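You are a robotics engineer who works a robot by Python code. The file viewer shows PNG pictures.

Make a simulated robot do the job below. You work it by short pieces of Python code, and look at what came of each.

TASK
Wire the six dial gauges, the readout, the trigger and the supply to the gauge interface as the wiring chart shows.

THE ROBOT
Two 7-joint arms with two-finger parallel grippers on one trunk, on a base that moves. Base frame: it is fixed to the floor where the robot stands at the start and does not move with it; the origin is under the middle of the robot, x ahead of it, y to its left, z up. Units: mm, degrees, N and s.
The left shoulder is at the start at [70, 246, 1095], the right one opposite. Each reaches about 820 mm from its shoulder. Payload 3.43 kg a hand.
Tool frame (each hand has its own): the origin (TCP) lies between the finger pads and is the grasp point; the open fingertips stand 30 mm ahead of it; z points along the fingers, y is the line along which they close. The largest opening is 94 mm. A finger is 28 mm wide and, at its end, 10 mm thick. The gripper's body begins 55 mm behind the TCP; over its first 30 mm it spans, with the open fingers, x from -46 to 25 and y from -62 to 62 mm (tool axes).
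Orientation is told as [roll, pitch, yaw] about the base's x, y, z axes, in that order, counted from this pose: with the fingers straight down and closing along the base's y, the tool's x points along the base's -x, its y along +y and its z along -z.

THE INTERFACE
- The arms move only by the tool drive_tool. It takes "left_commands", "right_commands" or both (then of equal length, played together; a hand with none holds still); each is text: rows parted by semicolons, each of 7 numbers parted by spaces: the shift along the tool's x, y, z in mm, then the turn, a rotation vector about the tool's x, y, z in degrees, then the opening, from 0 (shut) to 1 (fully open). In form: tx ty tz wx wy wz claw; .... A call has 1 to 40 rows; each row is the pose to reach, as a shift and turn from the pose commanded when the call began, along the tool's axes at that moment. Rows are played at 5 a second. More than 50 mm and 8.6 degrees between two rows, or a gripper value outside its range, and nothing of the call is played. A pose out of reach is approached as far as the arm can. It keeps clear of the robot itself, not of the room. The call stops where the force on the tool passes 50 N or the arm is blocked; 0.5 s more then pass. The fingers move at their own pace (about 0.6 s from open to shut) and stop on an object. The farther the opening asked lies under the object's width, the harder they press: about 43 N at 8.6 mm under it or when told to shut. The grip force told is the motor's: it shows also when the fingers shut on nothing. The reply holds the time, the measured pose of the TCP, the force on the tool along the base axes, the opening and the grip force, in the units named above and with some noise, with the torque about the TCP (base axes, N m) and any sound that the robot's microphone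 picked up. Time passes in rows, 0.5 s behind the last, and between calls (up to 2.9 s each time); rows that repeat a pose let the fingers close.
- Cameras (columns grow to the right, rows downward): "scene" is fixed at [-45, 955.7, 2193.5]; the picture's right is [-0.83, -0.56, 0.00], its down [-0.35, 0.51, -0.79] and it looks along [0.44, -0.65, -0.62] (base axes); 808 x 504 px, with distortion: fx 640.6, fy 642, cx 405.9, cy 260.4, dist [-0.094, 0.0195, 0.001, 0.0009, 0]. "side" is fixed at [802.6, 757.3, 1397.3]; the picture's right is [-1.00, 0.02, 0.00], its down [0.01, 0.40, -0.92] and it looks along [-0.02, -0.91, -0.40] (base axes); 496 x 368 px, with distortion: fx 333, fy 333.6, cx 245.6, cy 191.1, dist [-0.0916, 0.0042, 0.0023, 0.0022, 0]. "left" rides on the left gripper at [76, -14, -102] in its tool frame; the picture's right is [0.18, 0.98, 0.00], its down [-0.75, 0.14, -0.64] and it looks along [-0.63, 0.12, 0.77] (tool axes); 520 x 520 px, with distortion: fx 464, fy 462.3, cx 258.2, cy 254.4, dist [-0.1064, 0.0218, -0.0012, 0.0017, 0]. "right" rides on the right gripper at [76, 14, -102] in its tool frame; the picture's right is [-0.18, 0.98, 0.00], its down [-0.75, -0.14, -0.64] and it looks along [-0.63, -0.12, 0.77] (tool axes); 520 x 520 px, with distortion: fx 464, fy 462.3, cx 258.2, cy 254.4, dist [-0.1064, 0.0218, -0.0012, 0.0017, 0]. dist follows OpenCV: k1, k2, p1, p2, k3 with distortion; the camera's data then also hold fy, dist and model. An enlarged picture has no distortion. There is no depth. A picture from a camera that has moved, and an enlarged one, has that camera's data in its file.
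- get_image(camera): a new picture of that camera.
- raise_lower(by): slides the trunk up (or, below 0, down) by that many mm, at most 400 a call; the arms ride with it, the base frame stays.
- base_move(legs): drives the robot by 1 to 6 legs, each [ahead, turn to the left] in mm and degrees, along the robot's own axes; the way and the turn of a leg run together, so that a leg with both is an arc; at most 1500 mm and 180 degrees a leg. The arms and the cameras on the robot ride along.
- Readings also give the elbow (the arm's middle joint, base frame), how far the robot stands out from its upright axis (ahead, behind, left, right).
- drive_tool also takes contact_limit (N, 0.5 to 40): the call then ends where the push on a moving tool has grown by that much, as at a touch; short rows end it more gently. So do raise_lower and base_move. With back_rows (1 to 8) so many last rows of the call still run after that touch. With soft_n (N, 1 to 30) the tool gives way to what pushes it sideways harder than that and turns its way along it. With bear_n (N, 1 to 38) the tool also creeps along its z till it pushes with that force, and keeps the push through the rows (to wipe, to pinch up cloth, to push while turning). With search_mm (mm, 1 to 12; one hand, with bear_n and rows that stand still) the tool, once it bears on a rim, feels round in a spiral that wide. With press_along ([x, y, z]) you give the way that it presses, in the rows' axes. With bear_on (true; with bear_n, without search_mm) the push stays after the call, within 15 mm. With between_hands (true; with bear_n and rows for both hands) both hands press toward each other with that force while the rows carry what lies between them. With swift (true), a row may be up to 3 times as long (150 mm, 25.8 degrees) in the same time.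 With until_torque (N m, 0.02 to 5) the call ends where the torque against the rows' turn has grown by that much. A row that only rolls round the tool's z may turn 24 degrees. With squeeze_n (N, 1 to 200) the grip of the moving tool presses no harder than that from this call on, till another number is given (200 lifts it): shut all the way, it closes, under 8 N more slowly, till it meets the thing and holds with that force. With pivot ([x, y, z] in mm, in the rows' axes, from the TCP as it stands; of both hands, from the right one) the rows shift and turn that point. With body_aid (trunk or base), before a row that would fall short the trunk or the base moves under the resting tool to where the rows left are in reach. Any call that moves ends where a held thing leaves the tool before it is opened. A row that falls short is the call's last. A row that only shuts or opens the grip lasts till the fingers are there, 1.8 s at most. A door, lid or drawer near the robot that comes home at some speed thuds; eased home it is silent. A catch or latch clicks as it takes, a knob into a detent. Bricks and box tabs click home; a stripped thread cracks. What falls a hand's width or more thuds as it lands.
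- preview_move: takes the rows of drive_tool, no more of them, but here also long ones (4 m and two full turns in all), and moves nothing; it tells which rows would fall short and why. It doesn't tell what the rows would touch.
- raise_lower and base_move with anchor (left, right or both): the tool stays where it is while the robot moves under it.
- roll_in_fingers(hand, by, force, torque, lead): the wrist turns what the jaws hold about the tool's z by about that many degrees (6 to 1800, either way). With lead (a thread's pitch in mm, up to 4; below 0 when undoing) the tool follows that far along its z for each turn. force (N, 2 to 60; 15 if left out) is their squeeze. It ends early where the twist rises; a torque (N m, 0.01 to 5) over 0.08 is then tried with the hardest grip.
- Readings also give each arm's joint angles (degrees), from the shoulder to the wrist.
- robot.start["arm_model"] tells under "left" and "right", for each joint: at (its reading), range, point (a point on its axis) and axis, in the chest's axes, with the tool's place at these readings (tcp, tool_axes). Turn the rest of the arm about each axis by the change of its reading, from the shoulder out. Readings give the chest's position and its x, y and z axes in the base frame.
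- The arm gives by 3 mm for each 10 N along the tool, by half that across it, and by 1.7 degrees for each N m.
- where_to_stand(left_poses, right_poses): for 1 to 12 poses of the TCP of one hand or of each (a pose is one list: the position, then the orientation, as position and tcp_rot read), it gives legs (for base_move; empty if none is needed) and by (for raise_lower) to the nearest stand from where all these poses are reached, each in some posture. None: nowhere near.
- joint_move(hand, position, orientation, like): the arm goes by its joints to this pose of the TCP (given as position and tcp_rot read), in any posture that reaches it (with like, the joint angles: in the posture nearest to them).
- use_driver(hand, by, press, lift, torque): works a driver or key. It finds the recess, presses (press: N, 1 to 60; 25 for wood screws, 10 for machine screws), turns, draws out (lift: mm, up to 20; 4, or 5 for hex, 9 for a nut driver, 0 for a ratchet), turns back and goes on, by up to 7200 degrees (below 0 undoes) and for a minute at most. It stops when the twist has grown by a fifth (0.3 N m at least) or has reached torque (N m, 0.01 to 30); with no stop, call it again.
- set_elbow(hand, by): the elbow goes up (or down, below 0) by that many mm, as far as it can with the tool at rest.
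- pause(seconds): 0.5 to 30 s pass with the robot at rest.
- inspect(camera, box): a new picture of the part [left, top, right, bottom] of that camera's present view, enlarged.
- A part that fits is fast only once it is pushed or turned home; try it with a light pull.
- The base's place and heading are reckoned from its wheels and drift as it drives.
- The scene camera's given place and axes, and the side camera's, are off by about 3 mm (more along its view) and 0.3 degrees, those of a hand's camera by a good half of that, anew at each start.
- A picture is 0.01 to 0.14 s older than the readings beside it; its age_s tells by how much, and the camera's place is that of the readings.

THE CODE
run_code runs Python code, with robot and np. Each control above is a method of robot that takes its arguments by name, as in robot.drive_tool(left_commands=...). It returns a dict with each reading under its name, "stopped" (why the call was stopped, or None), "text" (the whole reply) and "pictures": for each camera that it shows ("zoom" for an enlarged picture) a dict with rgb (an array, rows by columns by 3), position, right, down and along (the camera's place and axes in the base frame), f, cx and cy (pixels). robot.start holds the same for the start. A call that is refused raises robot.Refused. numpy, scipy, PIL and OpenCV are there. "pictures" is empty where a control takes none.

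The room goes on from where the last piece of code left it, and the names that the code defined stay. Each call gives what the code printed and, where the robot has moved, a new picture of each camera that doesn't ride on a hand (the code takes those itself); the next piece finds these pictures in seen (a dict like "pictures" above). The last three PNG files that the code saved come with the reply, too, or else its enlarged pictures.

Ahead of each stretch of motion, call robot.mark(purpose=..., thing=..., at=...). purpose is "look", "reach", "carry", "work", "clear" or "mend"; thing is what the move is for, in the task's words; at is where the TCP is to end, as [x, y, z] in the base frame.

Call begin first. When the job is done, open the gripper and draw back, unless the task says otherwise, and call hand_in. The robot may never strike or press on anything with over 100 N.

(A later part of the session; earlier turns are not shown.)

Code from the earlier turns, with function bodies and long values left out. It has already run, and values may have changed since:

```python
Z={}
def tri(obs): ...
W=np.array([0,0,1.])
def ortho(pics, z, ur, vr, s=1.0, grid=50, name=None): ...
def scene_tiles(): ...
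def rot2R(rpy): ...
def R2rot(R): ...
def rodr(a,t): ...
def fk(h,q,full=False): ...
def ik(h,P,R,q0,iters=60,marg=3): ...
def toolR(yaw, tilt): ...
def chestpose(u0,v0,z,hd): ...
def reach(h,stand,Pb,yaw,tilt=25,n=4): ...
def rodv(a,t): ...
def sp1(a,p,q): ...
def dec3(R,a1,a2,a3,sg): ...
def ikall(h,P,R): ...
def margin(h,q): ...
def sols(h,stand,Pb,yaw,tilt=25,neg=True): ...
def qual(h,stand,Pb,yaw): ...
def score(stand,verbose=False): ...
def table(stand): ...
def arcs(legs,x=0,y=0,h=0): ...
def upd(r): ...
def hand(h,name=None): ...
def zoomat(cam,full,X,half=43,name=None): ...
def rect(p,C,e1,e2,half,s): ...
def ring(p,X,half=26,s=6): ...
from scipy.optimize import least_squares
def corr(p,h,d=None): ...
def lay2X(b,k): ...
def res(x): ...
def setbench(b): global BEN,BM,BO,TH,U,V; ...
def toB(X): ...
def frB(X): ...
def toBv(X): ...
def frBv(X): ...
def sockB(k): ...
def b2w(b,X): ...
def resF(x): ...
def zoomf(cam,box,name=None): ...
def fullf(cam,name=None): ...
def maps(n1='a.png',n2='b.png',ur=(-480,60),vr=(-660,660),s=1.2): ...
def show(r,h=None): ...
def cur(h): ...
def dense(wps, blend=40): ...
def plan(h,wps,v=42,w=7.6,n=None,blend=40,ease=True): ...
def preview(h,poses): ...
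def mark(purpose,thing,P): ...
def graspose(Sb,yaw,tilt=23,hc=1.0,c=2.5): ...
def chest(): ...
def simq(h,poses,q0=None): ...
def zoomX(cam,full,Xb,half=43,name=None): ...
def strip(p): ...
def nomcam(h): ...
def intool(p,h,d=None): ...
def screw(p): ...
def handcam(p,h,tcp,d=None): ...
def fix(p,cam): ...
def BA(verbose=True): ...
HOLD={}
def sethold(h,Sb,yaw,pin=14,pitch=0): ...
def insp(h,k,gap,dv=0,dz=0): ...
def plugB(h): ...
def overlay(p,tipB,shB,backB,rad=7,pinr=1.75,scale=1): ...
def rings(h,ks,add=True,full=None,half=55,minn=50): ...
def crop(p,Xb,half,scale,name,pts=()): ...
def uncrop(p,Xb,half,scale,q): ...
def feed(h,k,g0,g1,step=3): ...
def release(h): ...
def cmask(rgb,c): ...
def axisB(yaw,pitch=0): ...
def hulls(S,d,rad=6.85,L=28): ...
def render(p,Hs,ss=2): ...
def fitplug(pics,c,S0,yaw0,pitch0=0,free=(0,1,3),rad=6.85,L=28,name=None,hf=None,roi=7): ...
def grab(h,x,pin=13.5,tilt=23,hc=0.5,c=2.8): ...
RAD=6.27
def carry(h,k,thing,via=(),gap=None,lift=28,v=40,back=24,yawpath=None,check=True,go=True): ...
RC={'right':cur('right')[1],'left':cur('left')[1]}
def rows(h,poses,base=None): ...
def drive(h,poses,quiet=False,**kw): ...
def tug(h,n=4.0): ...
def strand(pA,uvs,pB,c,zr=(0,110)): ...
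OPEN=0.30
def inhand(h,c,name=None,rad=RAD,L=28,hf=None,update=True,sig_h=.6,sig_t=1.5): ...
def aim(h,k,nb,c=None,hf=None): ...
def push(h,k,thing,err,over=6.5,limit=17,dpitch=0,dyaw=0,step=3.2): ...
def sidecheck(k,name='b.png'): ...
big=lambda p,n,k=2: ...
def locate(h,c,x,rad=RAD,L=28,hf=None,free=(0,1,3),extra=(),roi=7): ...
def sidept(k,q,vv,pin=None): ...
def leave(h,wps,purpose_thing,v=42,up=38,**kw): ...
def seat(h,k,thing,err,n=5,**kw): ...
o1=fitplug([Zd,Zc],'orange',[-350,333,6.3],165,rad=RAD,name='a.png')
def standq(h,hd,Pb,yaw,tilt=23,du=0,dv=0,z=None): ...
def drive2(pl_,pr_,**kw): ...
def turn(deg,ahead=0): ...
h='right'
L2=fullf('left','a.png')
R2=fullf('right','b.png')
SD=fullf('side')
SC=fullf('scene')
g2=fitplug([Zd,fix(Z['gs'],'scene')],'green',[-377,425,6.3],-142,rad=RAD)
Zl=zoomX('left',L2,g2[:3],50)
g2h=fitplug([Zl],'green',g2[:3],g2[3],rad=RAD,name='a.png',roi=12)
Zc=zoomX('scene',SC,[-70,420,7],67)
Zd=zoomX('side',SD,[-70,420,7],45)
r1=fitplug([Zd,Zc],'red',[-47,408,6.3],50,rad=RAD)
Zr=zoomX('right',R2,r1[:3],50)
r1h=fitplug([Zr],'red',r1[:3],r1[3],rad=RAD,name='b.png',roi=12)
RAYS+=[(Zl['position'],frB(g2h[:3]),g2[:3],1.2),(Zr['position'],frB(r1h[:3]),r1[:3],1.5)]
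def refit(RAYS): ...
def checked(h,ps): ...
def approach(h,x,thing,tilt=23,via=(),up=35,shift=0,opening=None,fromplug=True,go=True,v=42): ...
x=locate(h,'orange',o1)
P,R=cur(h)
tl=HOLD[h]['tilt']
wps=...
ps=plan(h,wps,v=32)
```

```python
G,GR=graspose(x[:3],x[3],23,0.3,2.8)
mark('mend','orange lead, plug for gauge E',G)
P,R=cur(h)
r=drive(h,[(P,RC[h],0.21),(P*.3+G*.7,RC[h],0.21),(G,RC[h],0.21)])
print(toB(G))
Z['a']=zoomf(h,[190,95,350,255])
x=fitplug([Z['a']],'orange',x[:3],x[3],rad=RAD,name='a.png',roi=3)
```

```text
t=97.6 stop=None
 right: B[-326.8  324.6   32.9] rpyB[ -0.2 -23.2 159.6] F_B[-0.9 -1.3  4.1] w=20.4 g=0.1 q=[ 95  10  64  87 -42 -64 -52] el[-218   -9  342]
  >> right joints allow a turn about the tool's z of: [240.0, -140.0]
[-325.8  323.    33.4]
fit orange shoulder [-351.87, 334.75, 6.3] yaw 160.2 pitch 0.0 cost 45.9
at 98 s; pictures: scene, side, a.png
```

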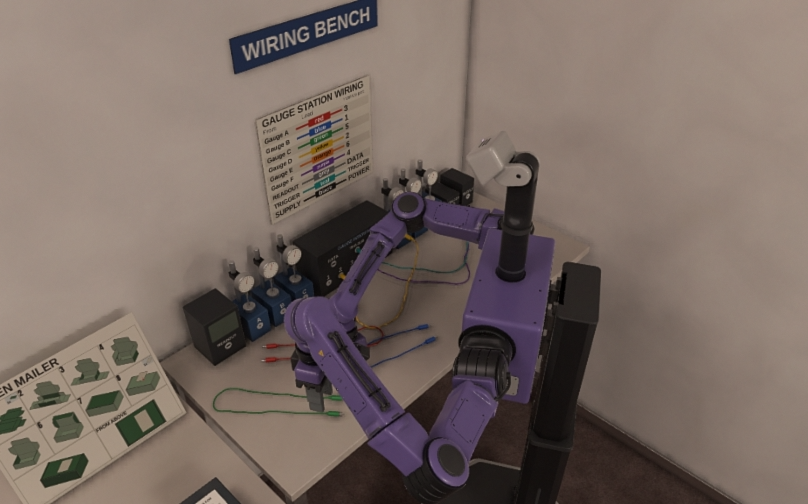

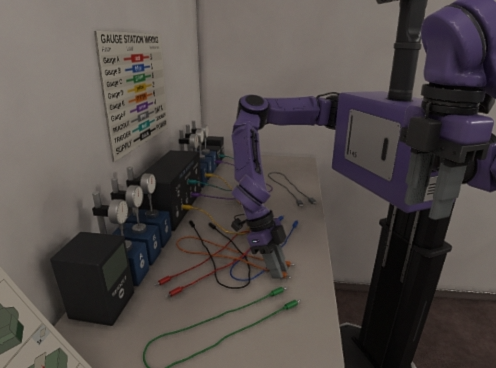

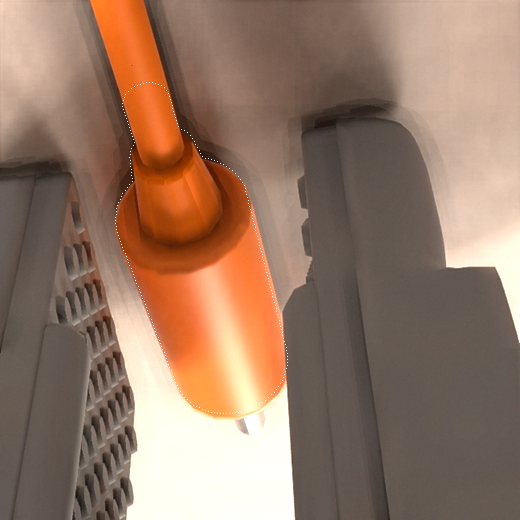

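```python
P,R=cur(h)
r=drive(h,[(P+W*1.2,RC[h],0.0)])
sethold(h,x[:3],x[3],13.5);inhand(h,'orange')
P,R=cur(h);tl=HOLD[h]['tilt']
def mk(pts,v=34): return plan(h,[(cur(h)[0]+W*30,toolR(158,tl),0,14)]+[(frB(p[:3]),toolR(p[3],tl+p[4]),0,60) for p in pts],v=v)
A=[(-265,325,160,122,12),(-170,295,205,75,18),(-130,200,200,35,12),(-120,50,175,10,5)]
for tail in ([],[(-115,-120,160,0,0),(-125,-305,130,0,0)],[(-115,-120,160,0,0),(-125,-305,130,-10,0),(-130,-480,130,-20,0)]):
    ps=mk(A+tail,40);print(len(ps),preview(h,ps[:40]));simq(h,ps)
```

```text
t=98.3 stop=None
 right: B[-326.7  325.    32.9] rpyB[ -0.1 -23.2 159.6] F_B[-0.4 -0.4  0.7] w=11.1 g=42.7 q=[ 95  10  64  87 -42 -64 -52] el[-218   -6  344]
  >> right joints allow a turn about the tool's z of: [240.0, -140.0]
in hand: shoulder [-14.3  -0.4  35.1] axis tilt 23.2 yaw off 0.6
inhand: fwd -2.5 up 0.5 pitch-up 0.1 y -0.01 cost 65
 s [-12.2   0.   33.7] tilt 23.1
23 every row is in reach
sim: unreachable [] maxstep 15 minmargin 9 qend [161.  29.  11. 130. -78. -42. 100.] elbow [-326. -188.  565.]
32 every row is in reach
sim: unreachable [] maxstep 54 minmargin 0 qend [169.  24. -58. 125.  47. -16. -70.] elbow [-368. -215.  581.]
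37 every row is in reach
sim: unreachable [] maxstep 48 minmargin 0 qend [163.  36. -74. 101.  51. -29. -57.] elbow [-336. -257.  540.]
at 98 s; pictures: scene, side, 355_zoom.png
```

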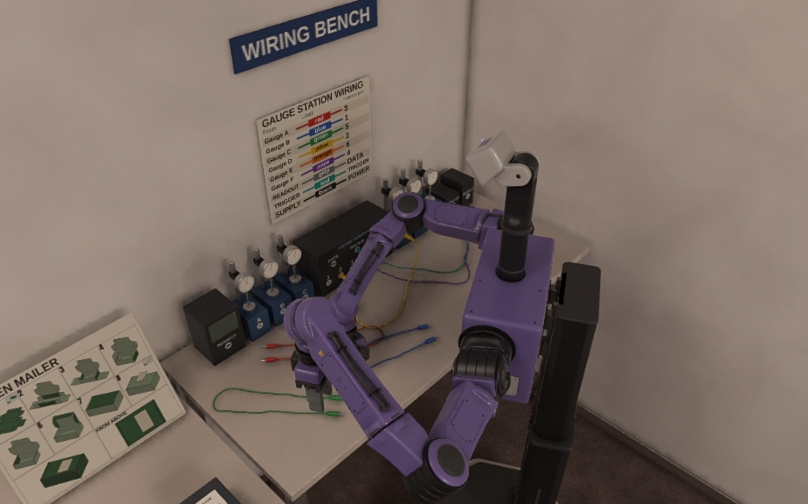

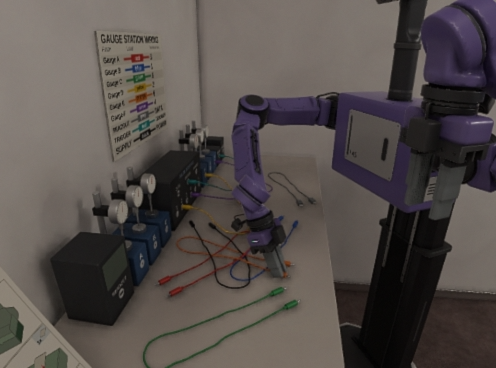

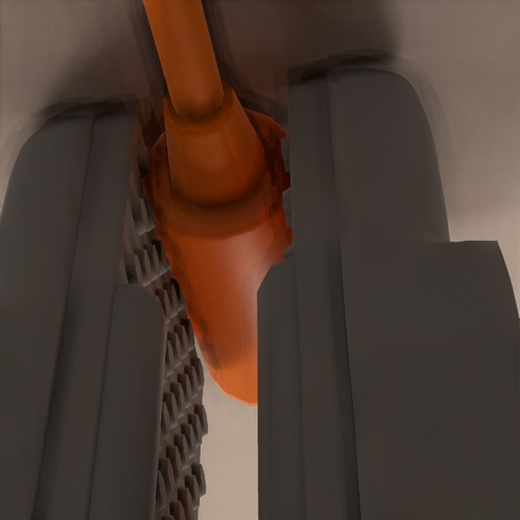

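```python
HOLD[h]['s']=np.array([-14.3,0,34.9])
ps=mk(A,34);checked(h,ps)
mark('carry','orange lead, plug for gauge E',insp(h,'E',0)[0])
r=drive(h,ps)
Z['h2']=zoomf('right',[190,115,330,255],'c.png')
big(zoomf('side',[140,150,330,291]),'a.png')
Z['x']=zoomf('scene',[270,250,450,400],'b.png')
```

```text
24 every row is in reach
sim: unreachable [] maxstep 13 minmargin 7 qend [163.  14.   6. 130. -70. -27.  93.] elbow [-360. -129.  594.]
t=103.7 stop=None
 right: B[-119.4   46.9  173.9] rpyB[  0.1 -28.1   9.8] F_B[-0.3  1.1  1. ] w=11.1 g=43.1 q=[164  -2   0 130 -43 -12  66] el[-395  -65  604]
  >> right joints allow a turn about the tool's z of: [190.0, -270.0]
at 104 s; pictures: scene, side, c.png, a.png, b.png
```

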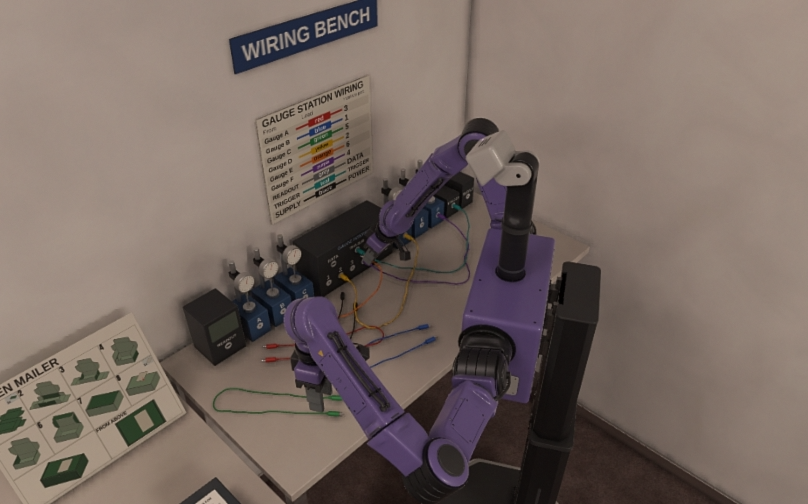

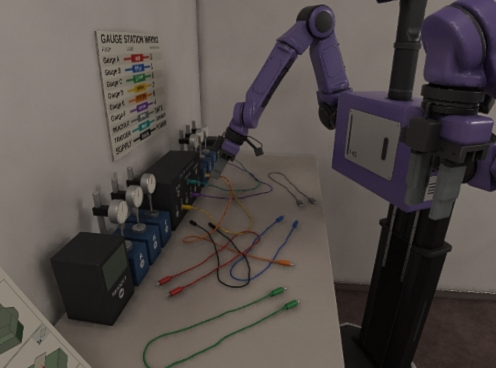

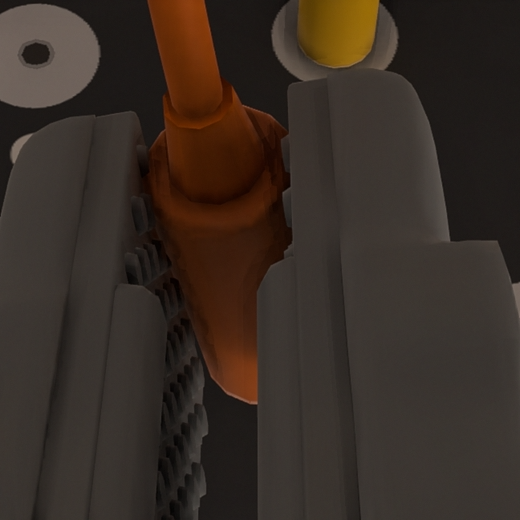

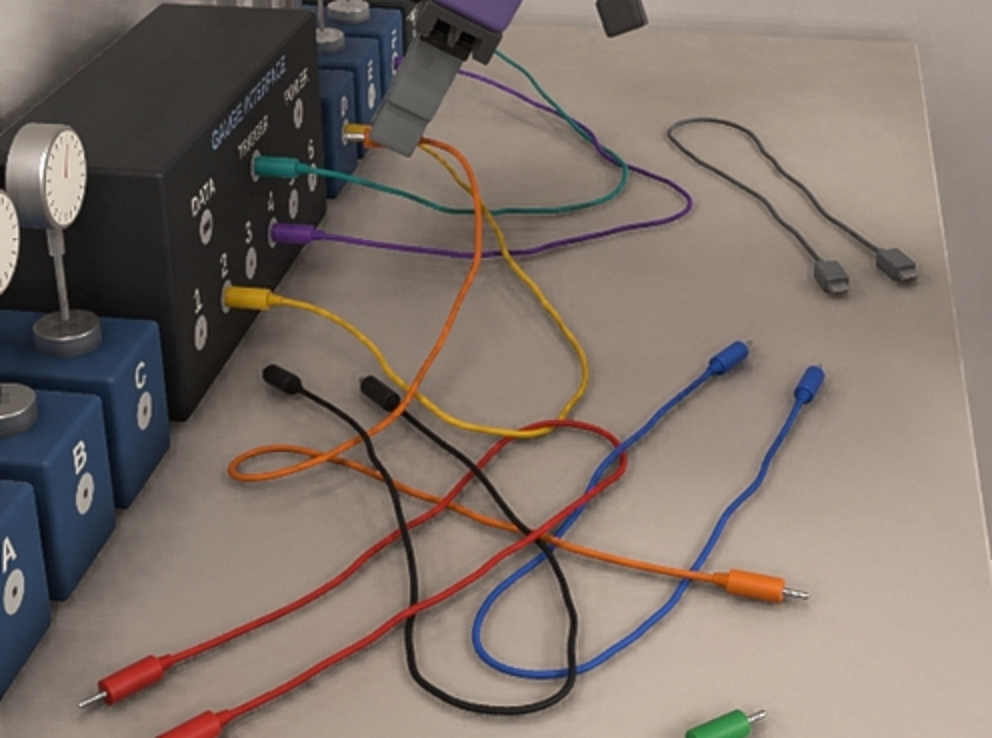

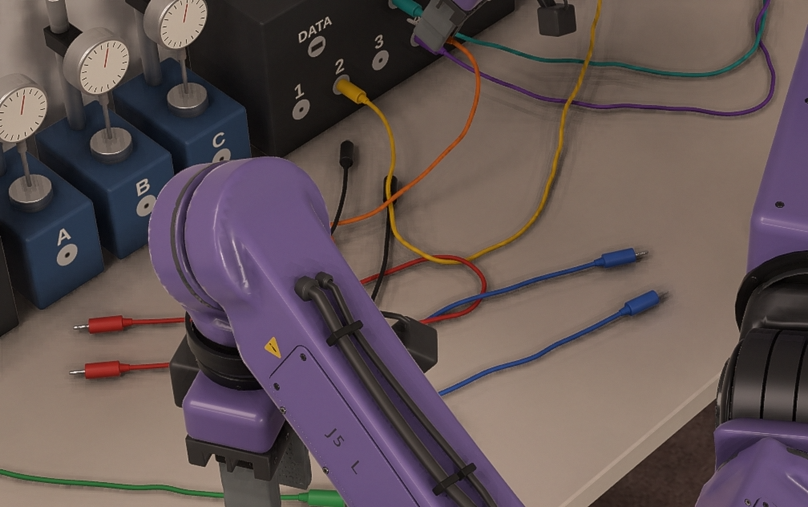

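```python
def mk2(pts,v=30): return plan(h,[(frB(p[:3]),toolR(p[3],tl+p[4]),0,60) for p in pts],v=v)
for pts in ([(-90,-120,230,5,0),(-100,-330,260,-10,0)],[(-90,-120,230,5,0),(-100,-330,260,-10,0),(-120,-520,260,-20,0)]):
    ps=mk2(pts);print(len(ps),preview(h,ps));simq(h,ps)
ps=mk2([(-90,-120,230,5,0),(-100,-330,260,-10,0)]);checked(h,ps)
r=drive(h,ps)
big(zoomf('side',[140,130,340,291]),'a.png')
Z['x']=zoomf('scene',[270,200,480,400],'b.png')
```

```text
15 every row is in reach
sim: unreachable [] maxstep 54 minmargin 0 qend [159.   2. -66. 116.  57. -47. -43.] elbow [-370. -101.  600.]
21 every row is in reach
sim: unreachable [] maxstep 39 minmargin 0 qend [153.  27. -85.  89.  66. -60. -45.] elbow [-315. -206.  552.]
15 every row is in reach
sim: unreachable [] maxstep 54 minmargin 0 qend [159.   2. -66. 116.  57. -47. -43.] elbow [-370. -101.  600.]
t=107.8 stop=None
 right: B[-105.1 -330.8  260.5] rpyB[ -0.3 -23.1 -10.2] F_B[-0.4  0.5 -0.6] w=11.1 g=42.6 q=[158   0 -68 116  61 -48 -45] el[-366  -87  597]
  >> right joints allow a turn about the tool's z of: [220.0, -140.0]
at 108 s; pictures: scene, side, a.png, b.png
```

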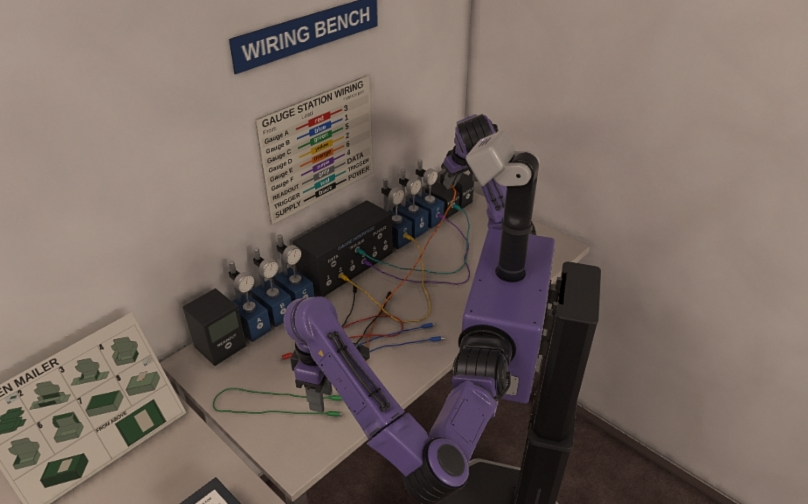

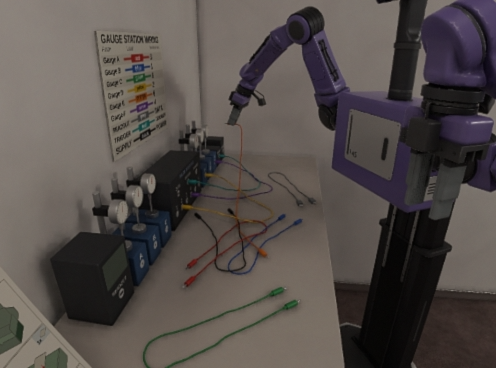

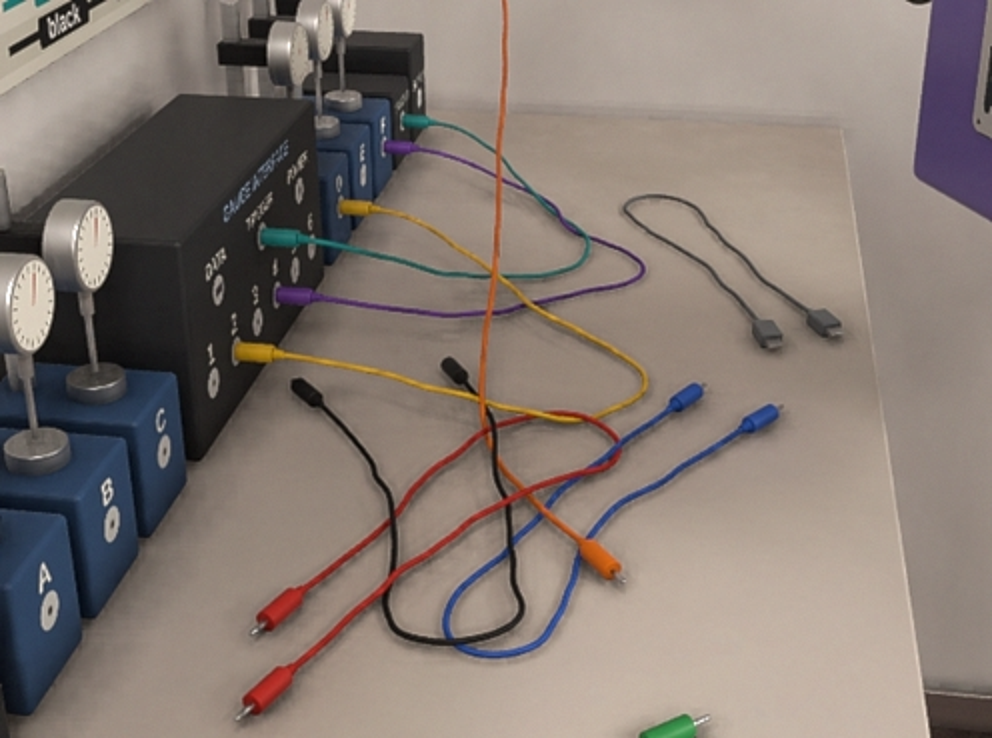

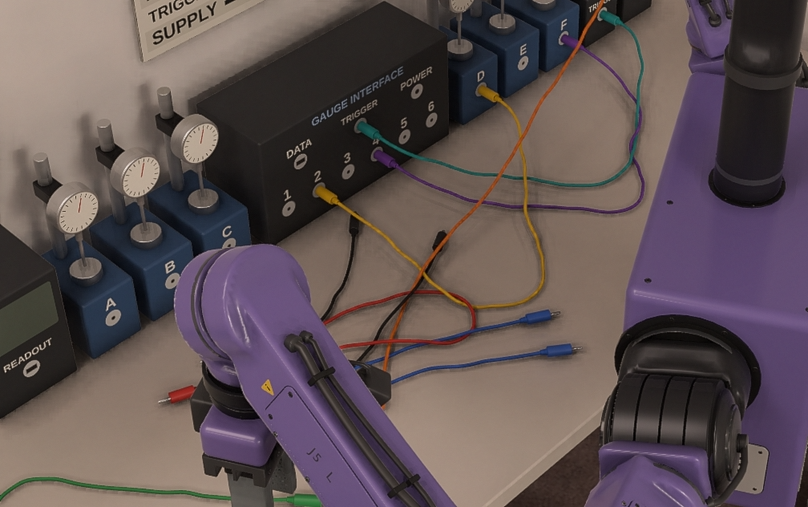

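```python
ps=mk2([(-105,-400,420,-10,5)],v=20);checked(h,ps)
r=drive(h,ps)
big(zoomf('side',[140,130,340,291]),'a.png')
Z['x']=zoomf('scene',[270,200,480,400],'b.png')
```

```text
11 every row is in reach
sim: unreachable [] maxstep 4 minmargin 9 qend [161.   2. -83.  94.  62. -75. -32.] elbow [-385. -109.  606.]
t=114.2 stop=None
 right: B[-102.5 -398.4  420.9] rpyB[  0.2 -28.2 -10.4] F_B[ 0.8  0.3 -0.2] w=11.1 g=43.4 q=[156   1 -87  94  71 -80 -34] el[-364  -95  593]
  >> right joints allow a turn about the tool's z of: [200.0, -140.0]
at 115 s; pictures: scene, side, a.png, b.png
```

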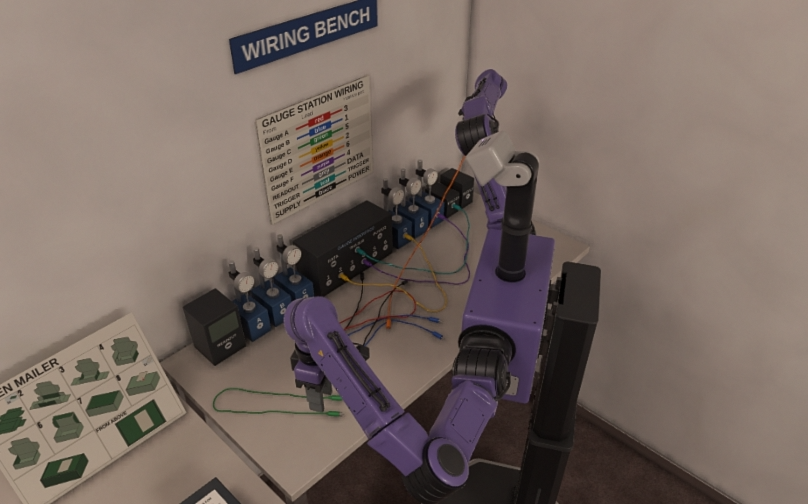

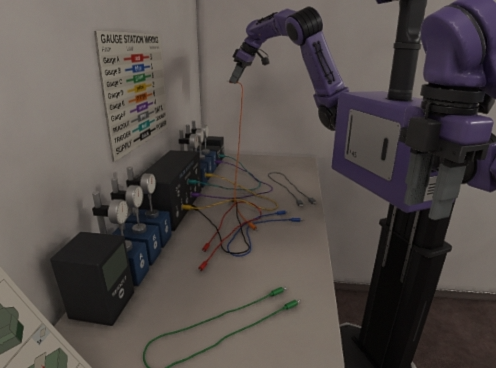

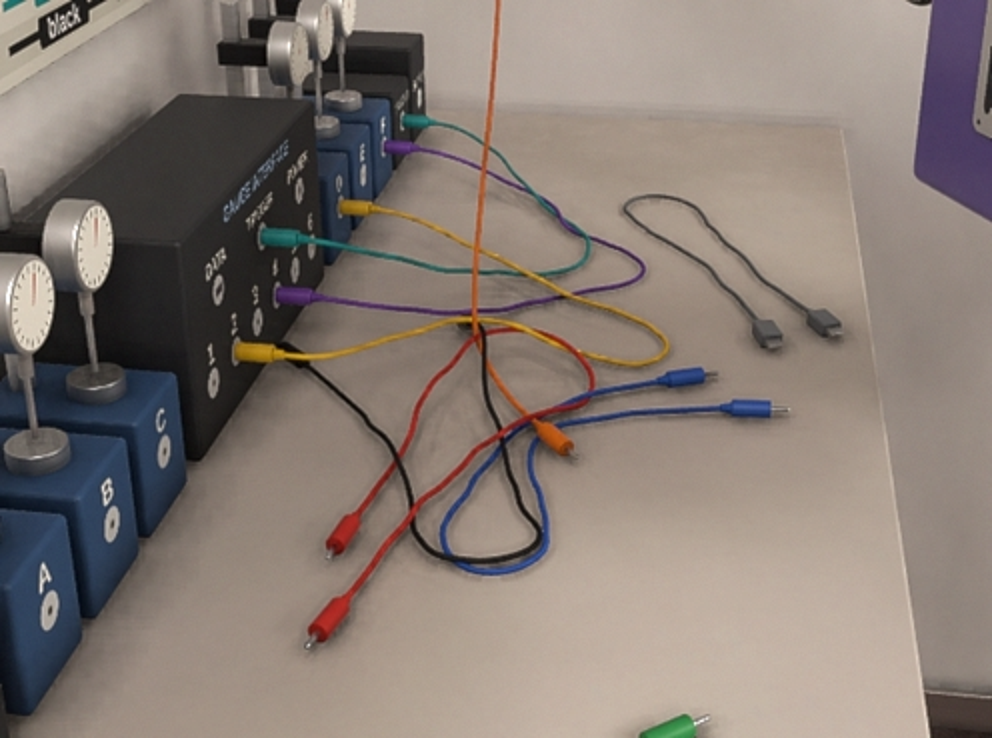

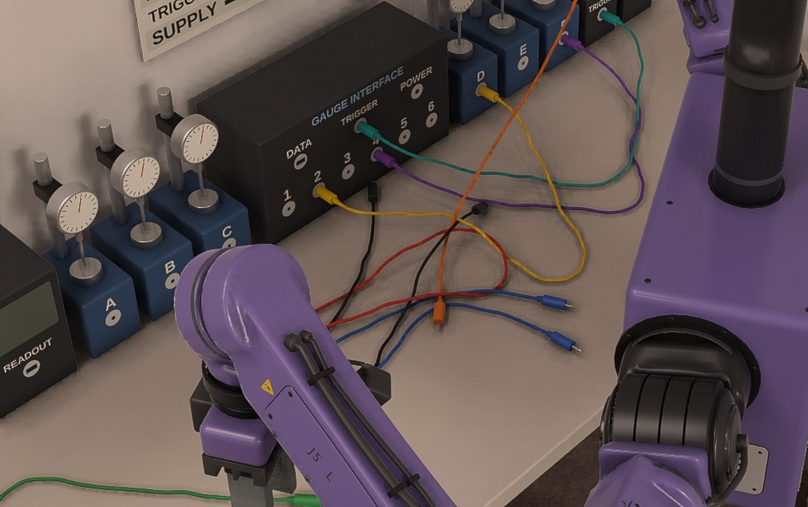

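```python
SD=zoomf('side',[140,130,340,291]);SC=Z['x']
print('bunch',toB(tri([(SD,(476/2,333/2)),(SC,(453,227))])[0]),'plug',toB(tri([(SD,(557/2,440/2)),(SC,(439,318))])[0]))
for pts in ([(-105,-230,540,0,22),(-120,-40,610,10,40),(-135,110,640,20,48)],[(-105,-230,540,0,22),(-120,-40,610,10,40),(-135,110,660,20,48),(-140,130,790,20,60)],
            [(-105,-230,540,0,22),(-120,-40,610,25,40),(-135,110,660,40,48),(-140,130,790,40,60)]):
    ps=mk2(pts,36);print(len(ps),preview(h,ps));simq(h,ps)
```

```text
bunch [-164.2    3.    36.5] plug [-240.3  105.6    7. ]
18 right hand would fall short: row 10, 11, 12, 13, 14, 15, 16, 17, 18 (row 10: the arm would meet the robot's body; short by 31.0 mm and 3.0 degrees; another posture of the arm reaches the last pose; with body_aid the robot looks for a place from which the rows are in reach)
sim: unreachable [] maxstep 196 minmargin 0 qend [  -6.  140. -124.  100.  -65.  -82.   84.] elbow [-375. -251.  567.]
21 right hand would fall short: row 9, 10, 11, 12, 13, 14, 15, 16, 17, 18, 19, 20, 21 (row 9: the arm would meet the robot's body; short by 12.0 mm and 1.0 degrees; another posture of the arm reaches the last pose; with body_aid the robot looks for a place from which the rows are in reach)
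sim: unreachable [] maxstep 197 minmargin 0 qend [165.  28.  72.  71. -71. -86.  73.] elbow [-366. -181.  590.]
21 right hand would fall short: row 9, 10, 11, 12, 13, 14, 15, 16, 17, 18, 19, 20, 21 (row 9: the arm would meet the robot's body; short by 12.0 mm and 2.0 degrees; another posture of the arm reaches the last pose; with body_aid the robot looks for a place from which the rows are in reach)
sim: unreachable [] maxstep 195 minmargin 0 qend [ -13.  145. -111.   73.  -58.  -68.   50.] elbow [-360. -217.  576.]
at 115 s; pictures: scene, side, 378_zoom.png
```

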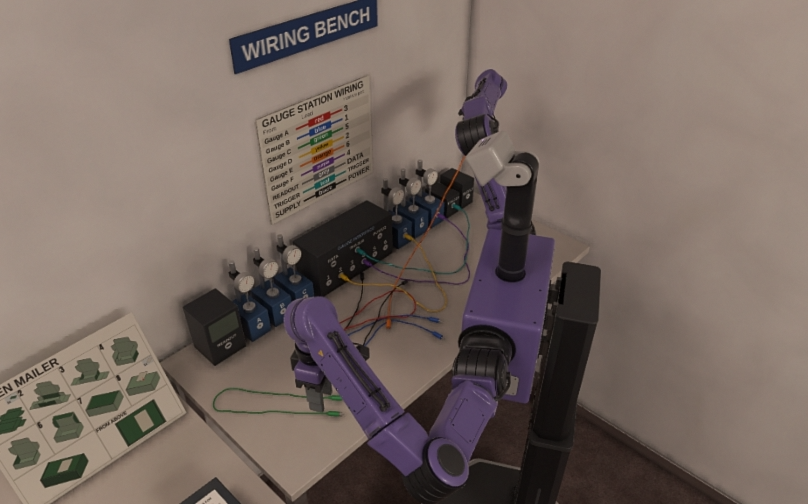

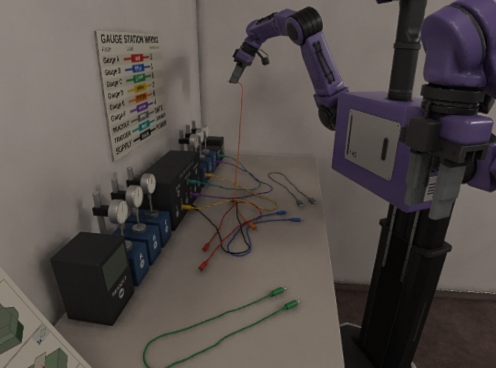

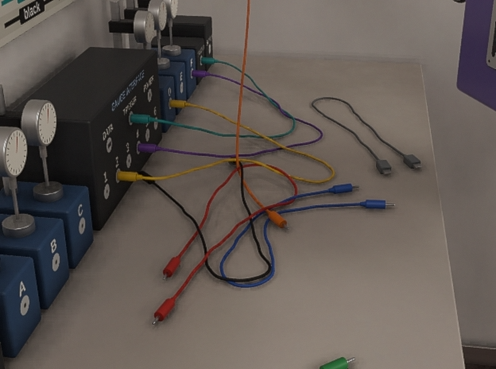

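```python
for ya in (-10,20,50):
  for uu in (-60,0):
    for t1 in (15,45):
        pts=[(uu-20,-230,530,ya*.5,t1*.5),(uu,-40,590,ya,t1*.9),(uu-20,90,610,ya,t1),(uu-30,110,740,ya,t1+20)]
        ps=mk2(pts,40);t=preview(h,ps);print(ya,uu,t1,len(ps),t[:150])
```

```text
-10 -60 15 18 right hand would fall short: row 10, 11, 12, 13, 14, 15, 16, 17, 18 (row 10: the arm would meet the robot's body; short by 36.0 mm and 2.0 degrees; an
-10 -60 45 18 right hand would fall short: row 10, 11, 12, 13, 14, 15, 16, 17, 18 (row 10: joint 2, 3 at its end (1 is at the shoulder); short by 38.0 mm and 4.0 de
-10 0 15 19 right hand would fall short: row 17, 18, 19 (row 17: the arm is stretched; short by 7.0 mm and 1.0 degrees; the last pose is in reach with the trunk m
-10 0 45 19 right hand would fall short: row 12, 13, 14, 15, 16, 17, 18, 19 (row 12: joint 2, 3 at its end (1 is at the shoulder); short by 30.0 mm and 2.0 degree
20 -60 15 18 right hand would fall short: row 10, 11, 12, 13, 14, 15, 16, 17, 18 (row 10: the arm would meet the robot's body; short by 36.0 mm and 2.0 degrees; an
20 -60 45 18 right hand would fall short: row 9, 10, 11, 12, 13, 14, 15, 16, 17, 18 (row 9: the arm would meet the robot's body; short by 40.0 mm and 4.0 degrees; 
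20 0 15 19 every row is in reach
20 0 45 19 right hand would fall short: row 11, 12, 13, 14, 15, 16, 17, 18, 19 (row 11: the arm would meet the robot's body; short by 26.0 mm and 3.0 degrees; an
50 -60 15 18 every row is in reach
50 -60 45 18 right hand would fall short: row 11, 12, 13, 14, 15, 16, 17, 18 (row 11: the arm would meet the robot's body; short by 33.0 mm and 4.0 degrees; anothe
50 0 15 19 every row is in reach
50 0 45 19 right hand would fall short: row 16, 17 (row 16: the arm would meet the robot's body; short by 10.0 mm and 2.0 degrees; another posture of the arm rea
at 115 s; pictures: scene, side
```

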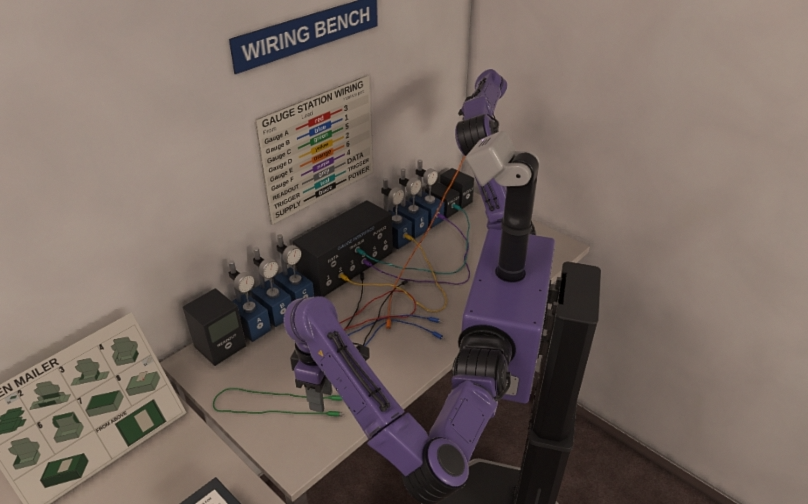

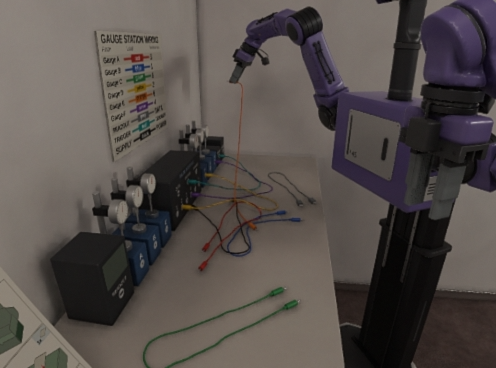

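```python
pts=[(-80,-230,520,25,7.5),(-60,-40,580,50,13.5),(-80,90,610,50,15)]
ps=mk2(pts,36);checked(h,ps)
r=drive(h,ps)
big(zoomf('side',[140,130,340,291]),'a.png')
Z['x']=zoomf('scene',[270,200,480,400],'b.png')
```

```text
17 every row is in reach
sim: unreachable [] maxstep 5 minmargin 1 qend [ 164.  -22.  -47.   66.   95. -110.  -11.] elbow [-446.    2.  592.]
t=118.6 stop=None
 right: B[-81.6  90.6 608.1] rpyB[  0.1 -38.3  49.8] F_B[ 0.3 -0.2 -1.1] w=11.1 g=42.8 q=[ 168  -19  -40   67   86 -105  -11] el[-456  -13  598]
  >> right joints allow a turn about the tool's z of: [20.0, -160.0]
at 119 s; pictures: scene, side, a.png, b.png
```

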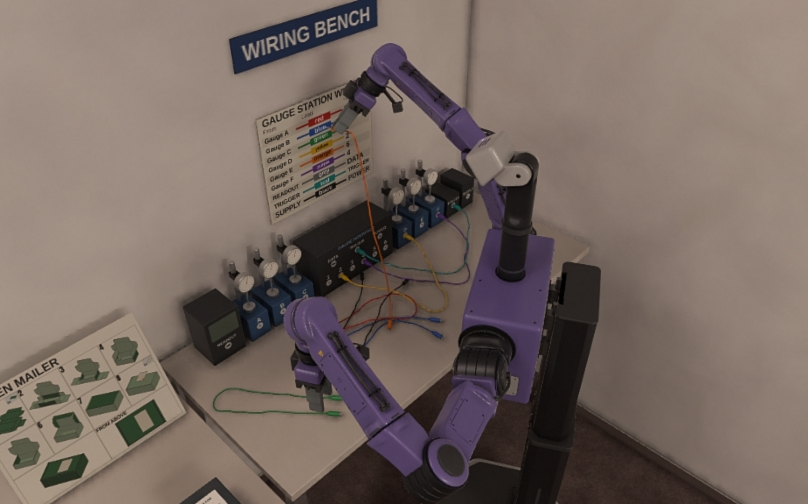

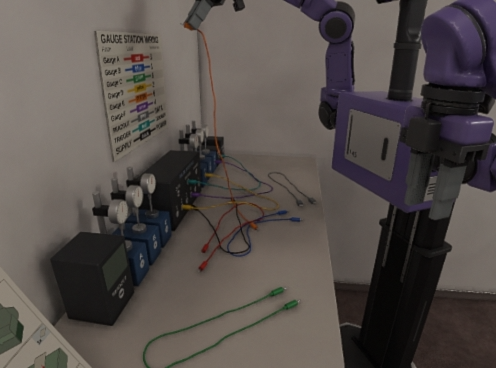

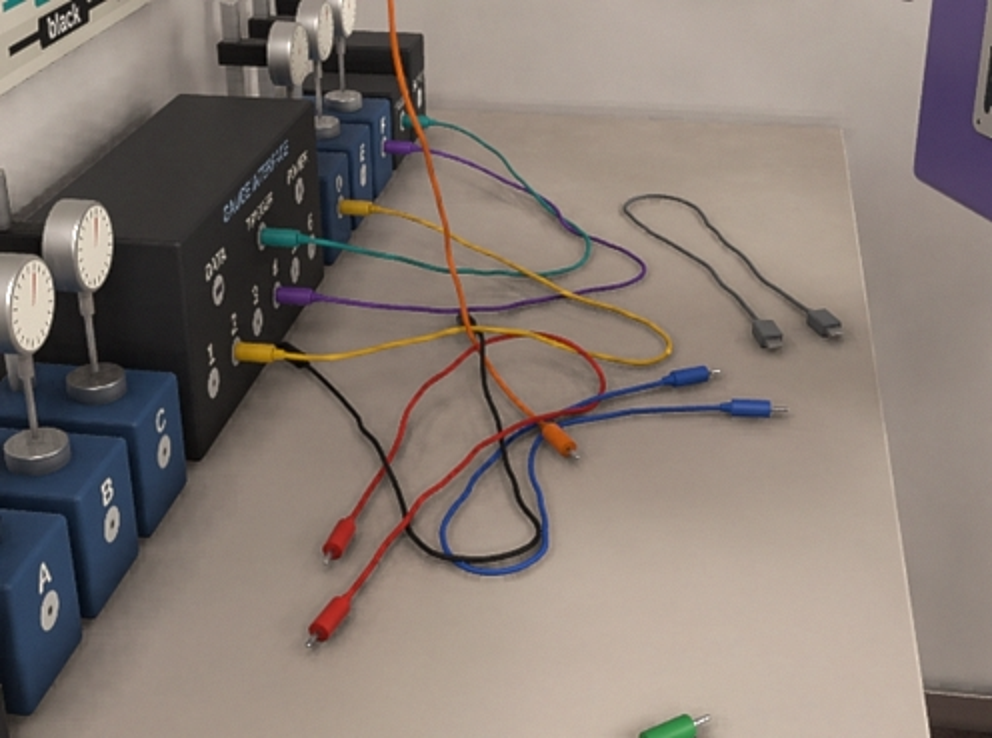

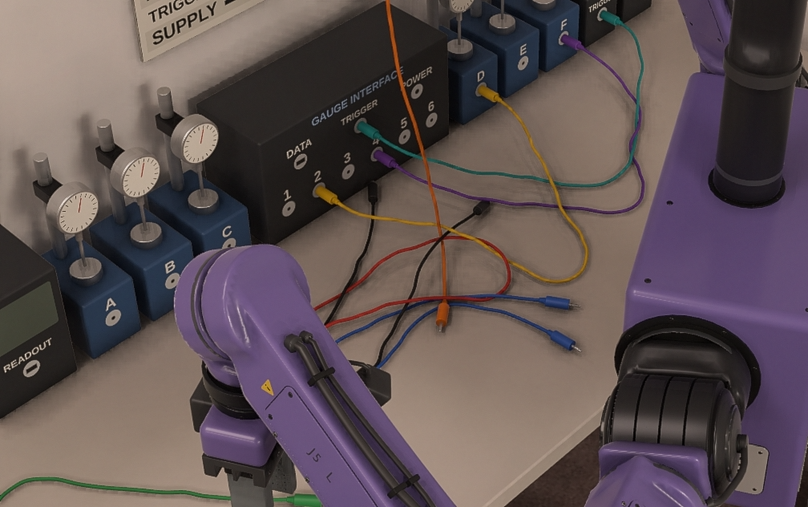

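```python
for pts in ([(-90,120,760,50,42)],[(-100,120,830,45,55)],[(-110,110,850,40,62)]):
    ps=mk2(pts,16);print(len(ps),preview(h,ps))
ps=mk2([(-90,120,760,50,42)],16);checked(h,ps)
r=drive(h,ps)
big(zoomf('side',[140,130,340,291]),'a.png')
Z['x']=zoomf('scene',[270,200,480,400],'b.png')
```

```text
12 every row is in reach
16 every row is in reach
17 right hand would fall short: row 4, 5, 6, 7, 8, 9, 10, 11, 12, 13, 14, 15, 16, 17 (row 4: the arm would meet the robot's body; short by 18.0 mm and 3.0 degrees; another posture of the arm reaches the last pose; with body_aid the robot looks for a place from which the rows are in reach)
12 every row is in reach
sim: unreachable [] maxstep 2 minmargin 1 qend [168. -14. -42.  48.  95. -93.  -7.] elbow [-441.  -38.  607.]
t=122.5 stop=None
 right: B[-88.6 120.5 761.1] rpyB[ -0.6 -65.1  50.3] F_B[ 0.2  0.2 -0.6] w=11.1 g=42.9 q=[169 -13 -39  48  91 -91  -8] el[-444  -42  613]
  >> right joints allow a turn about the tool's z of: [180.0, -160.0]
at 123 s; pictures: scene, side, a.png, b.png
```

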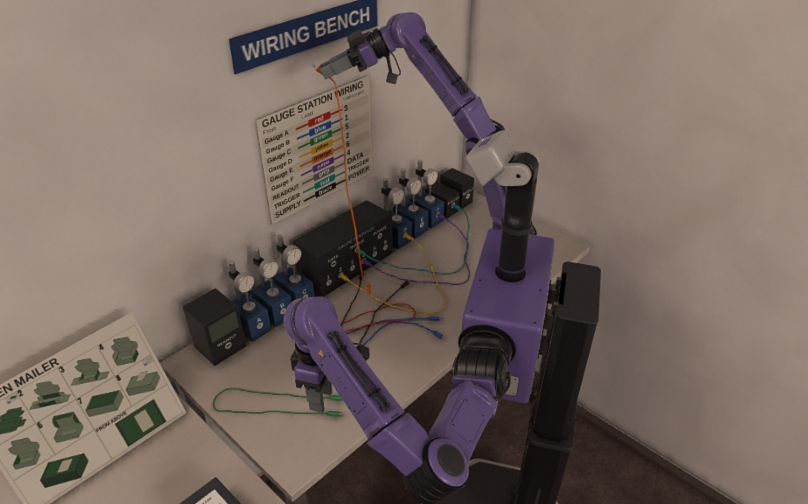

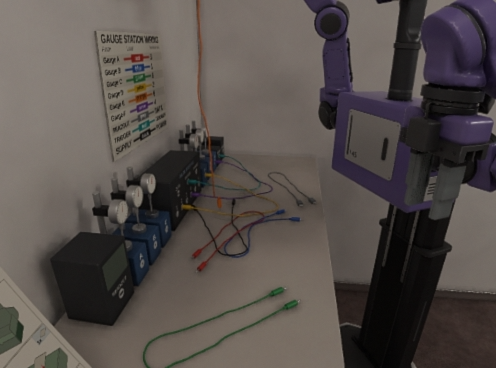

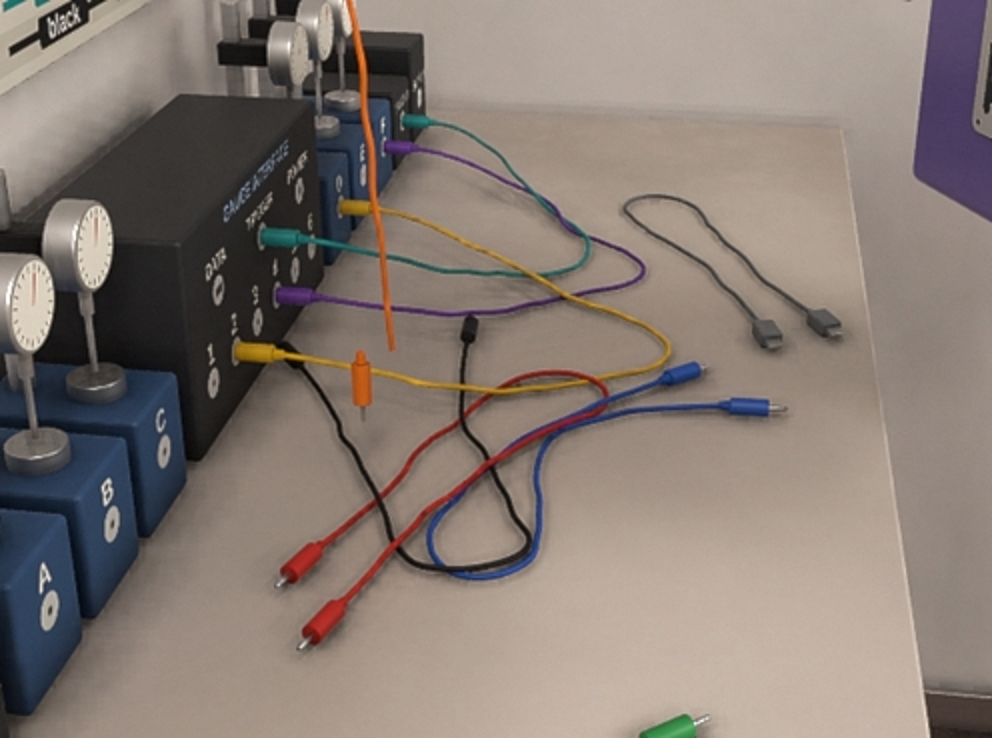

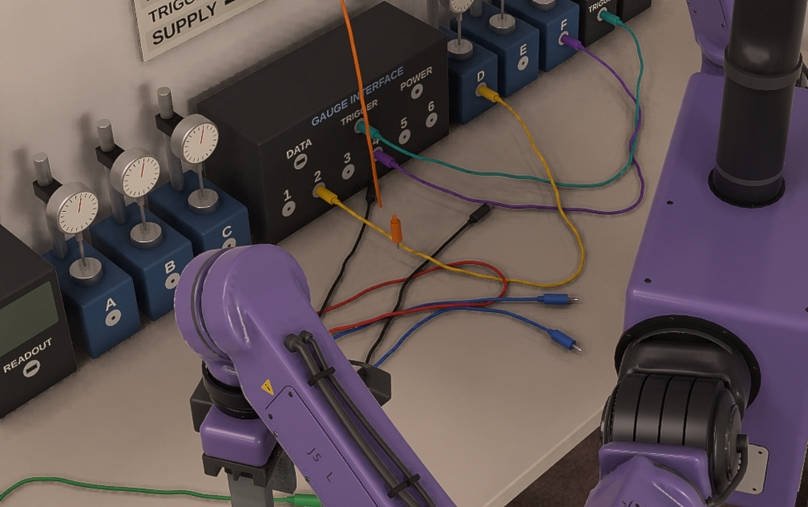

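```python
T,T2=maps('a.png','b.png')
Z['h2']=zoomf('right',[190,115,330,255],'c.png')
```

```text
at 131 s; pictures: a.png, b.png, c.png
```

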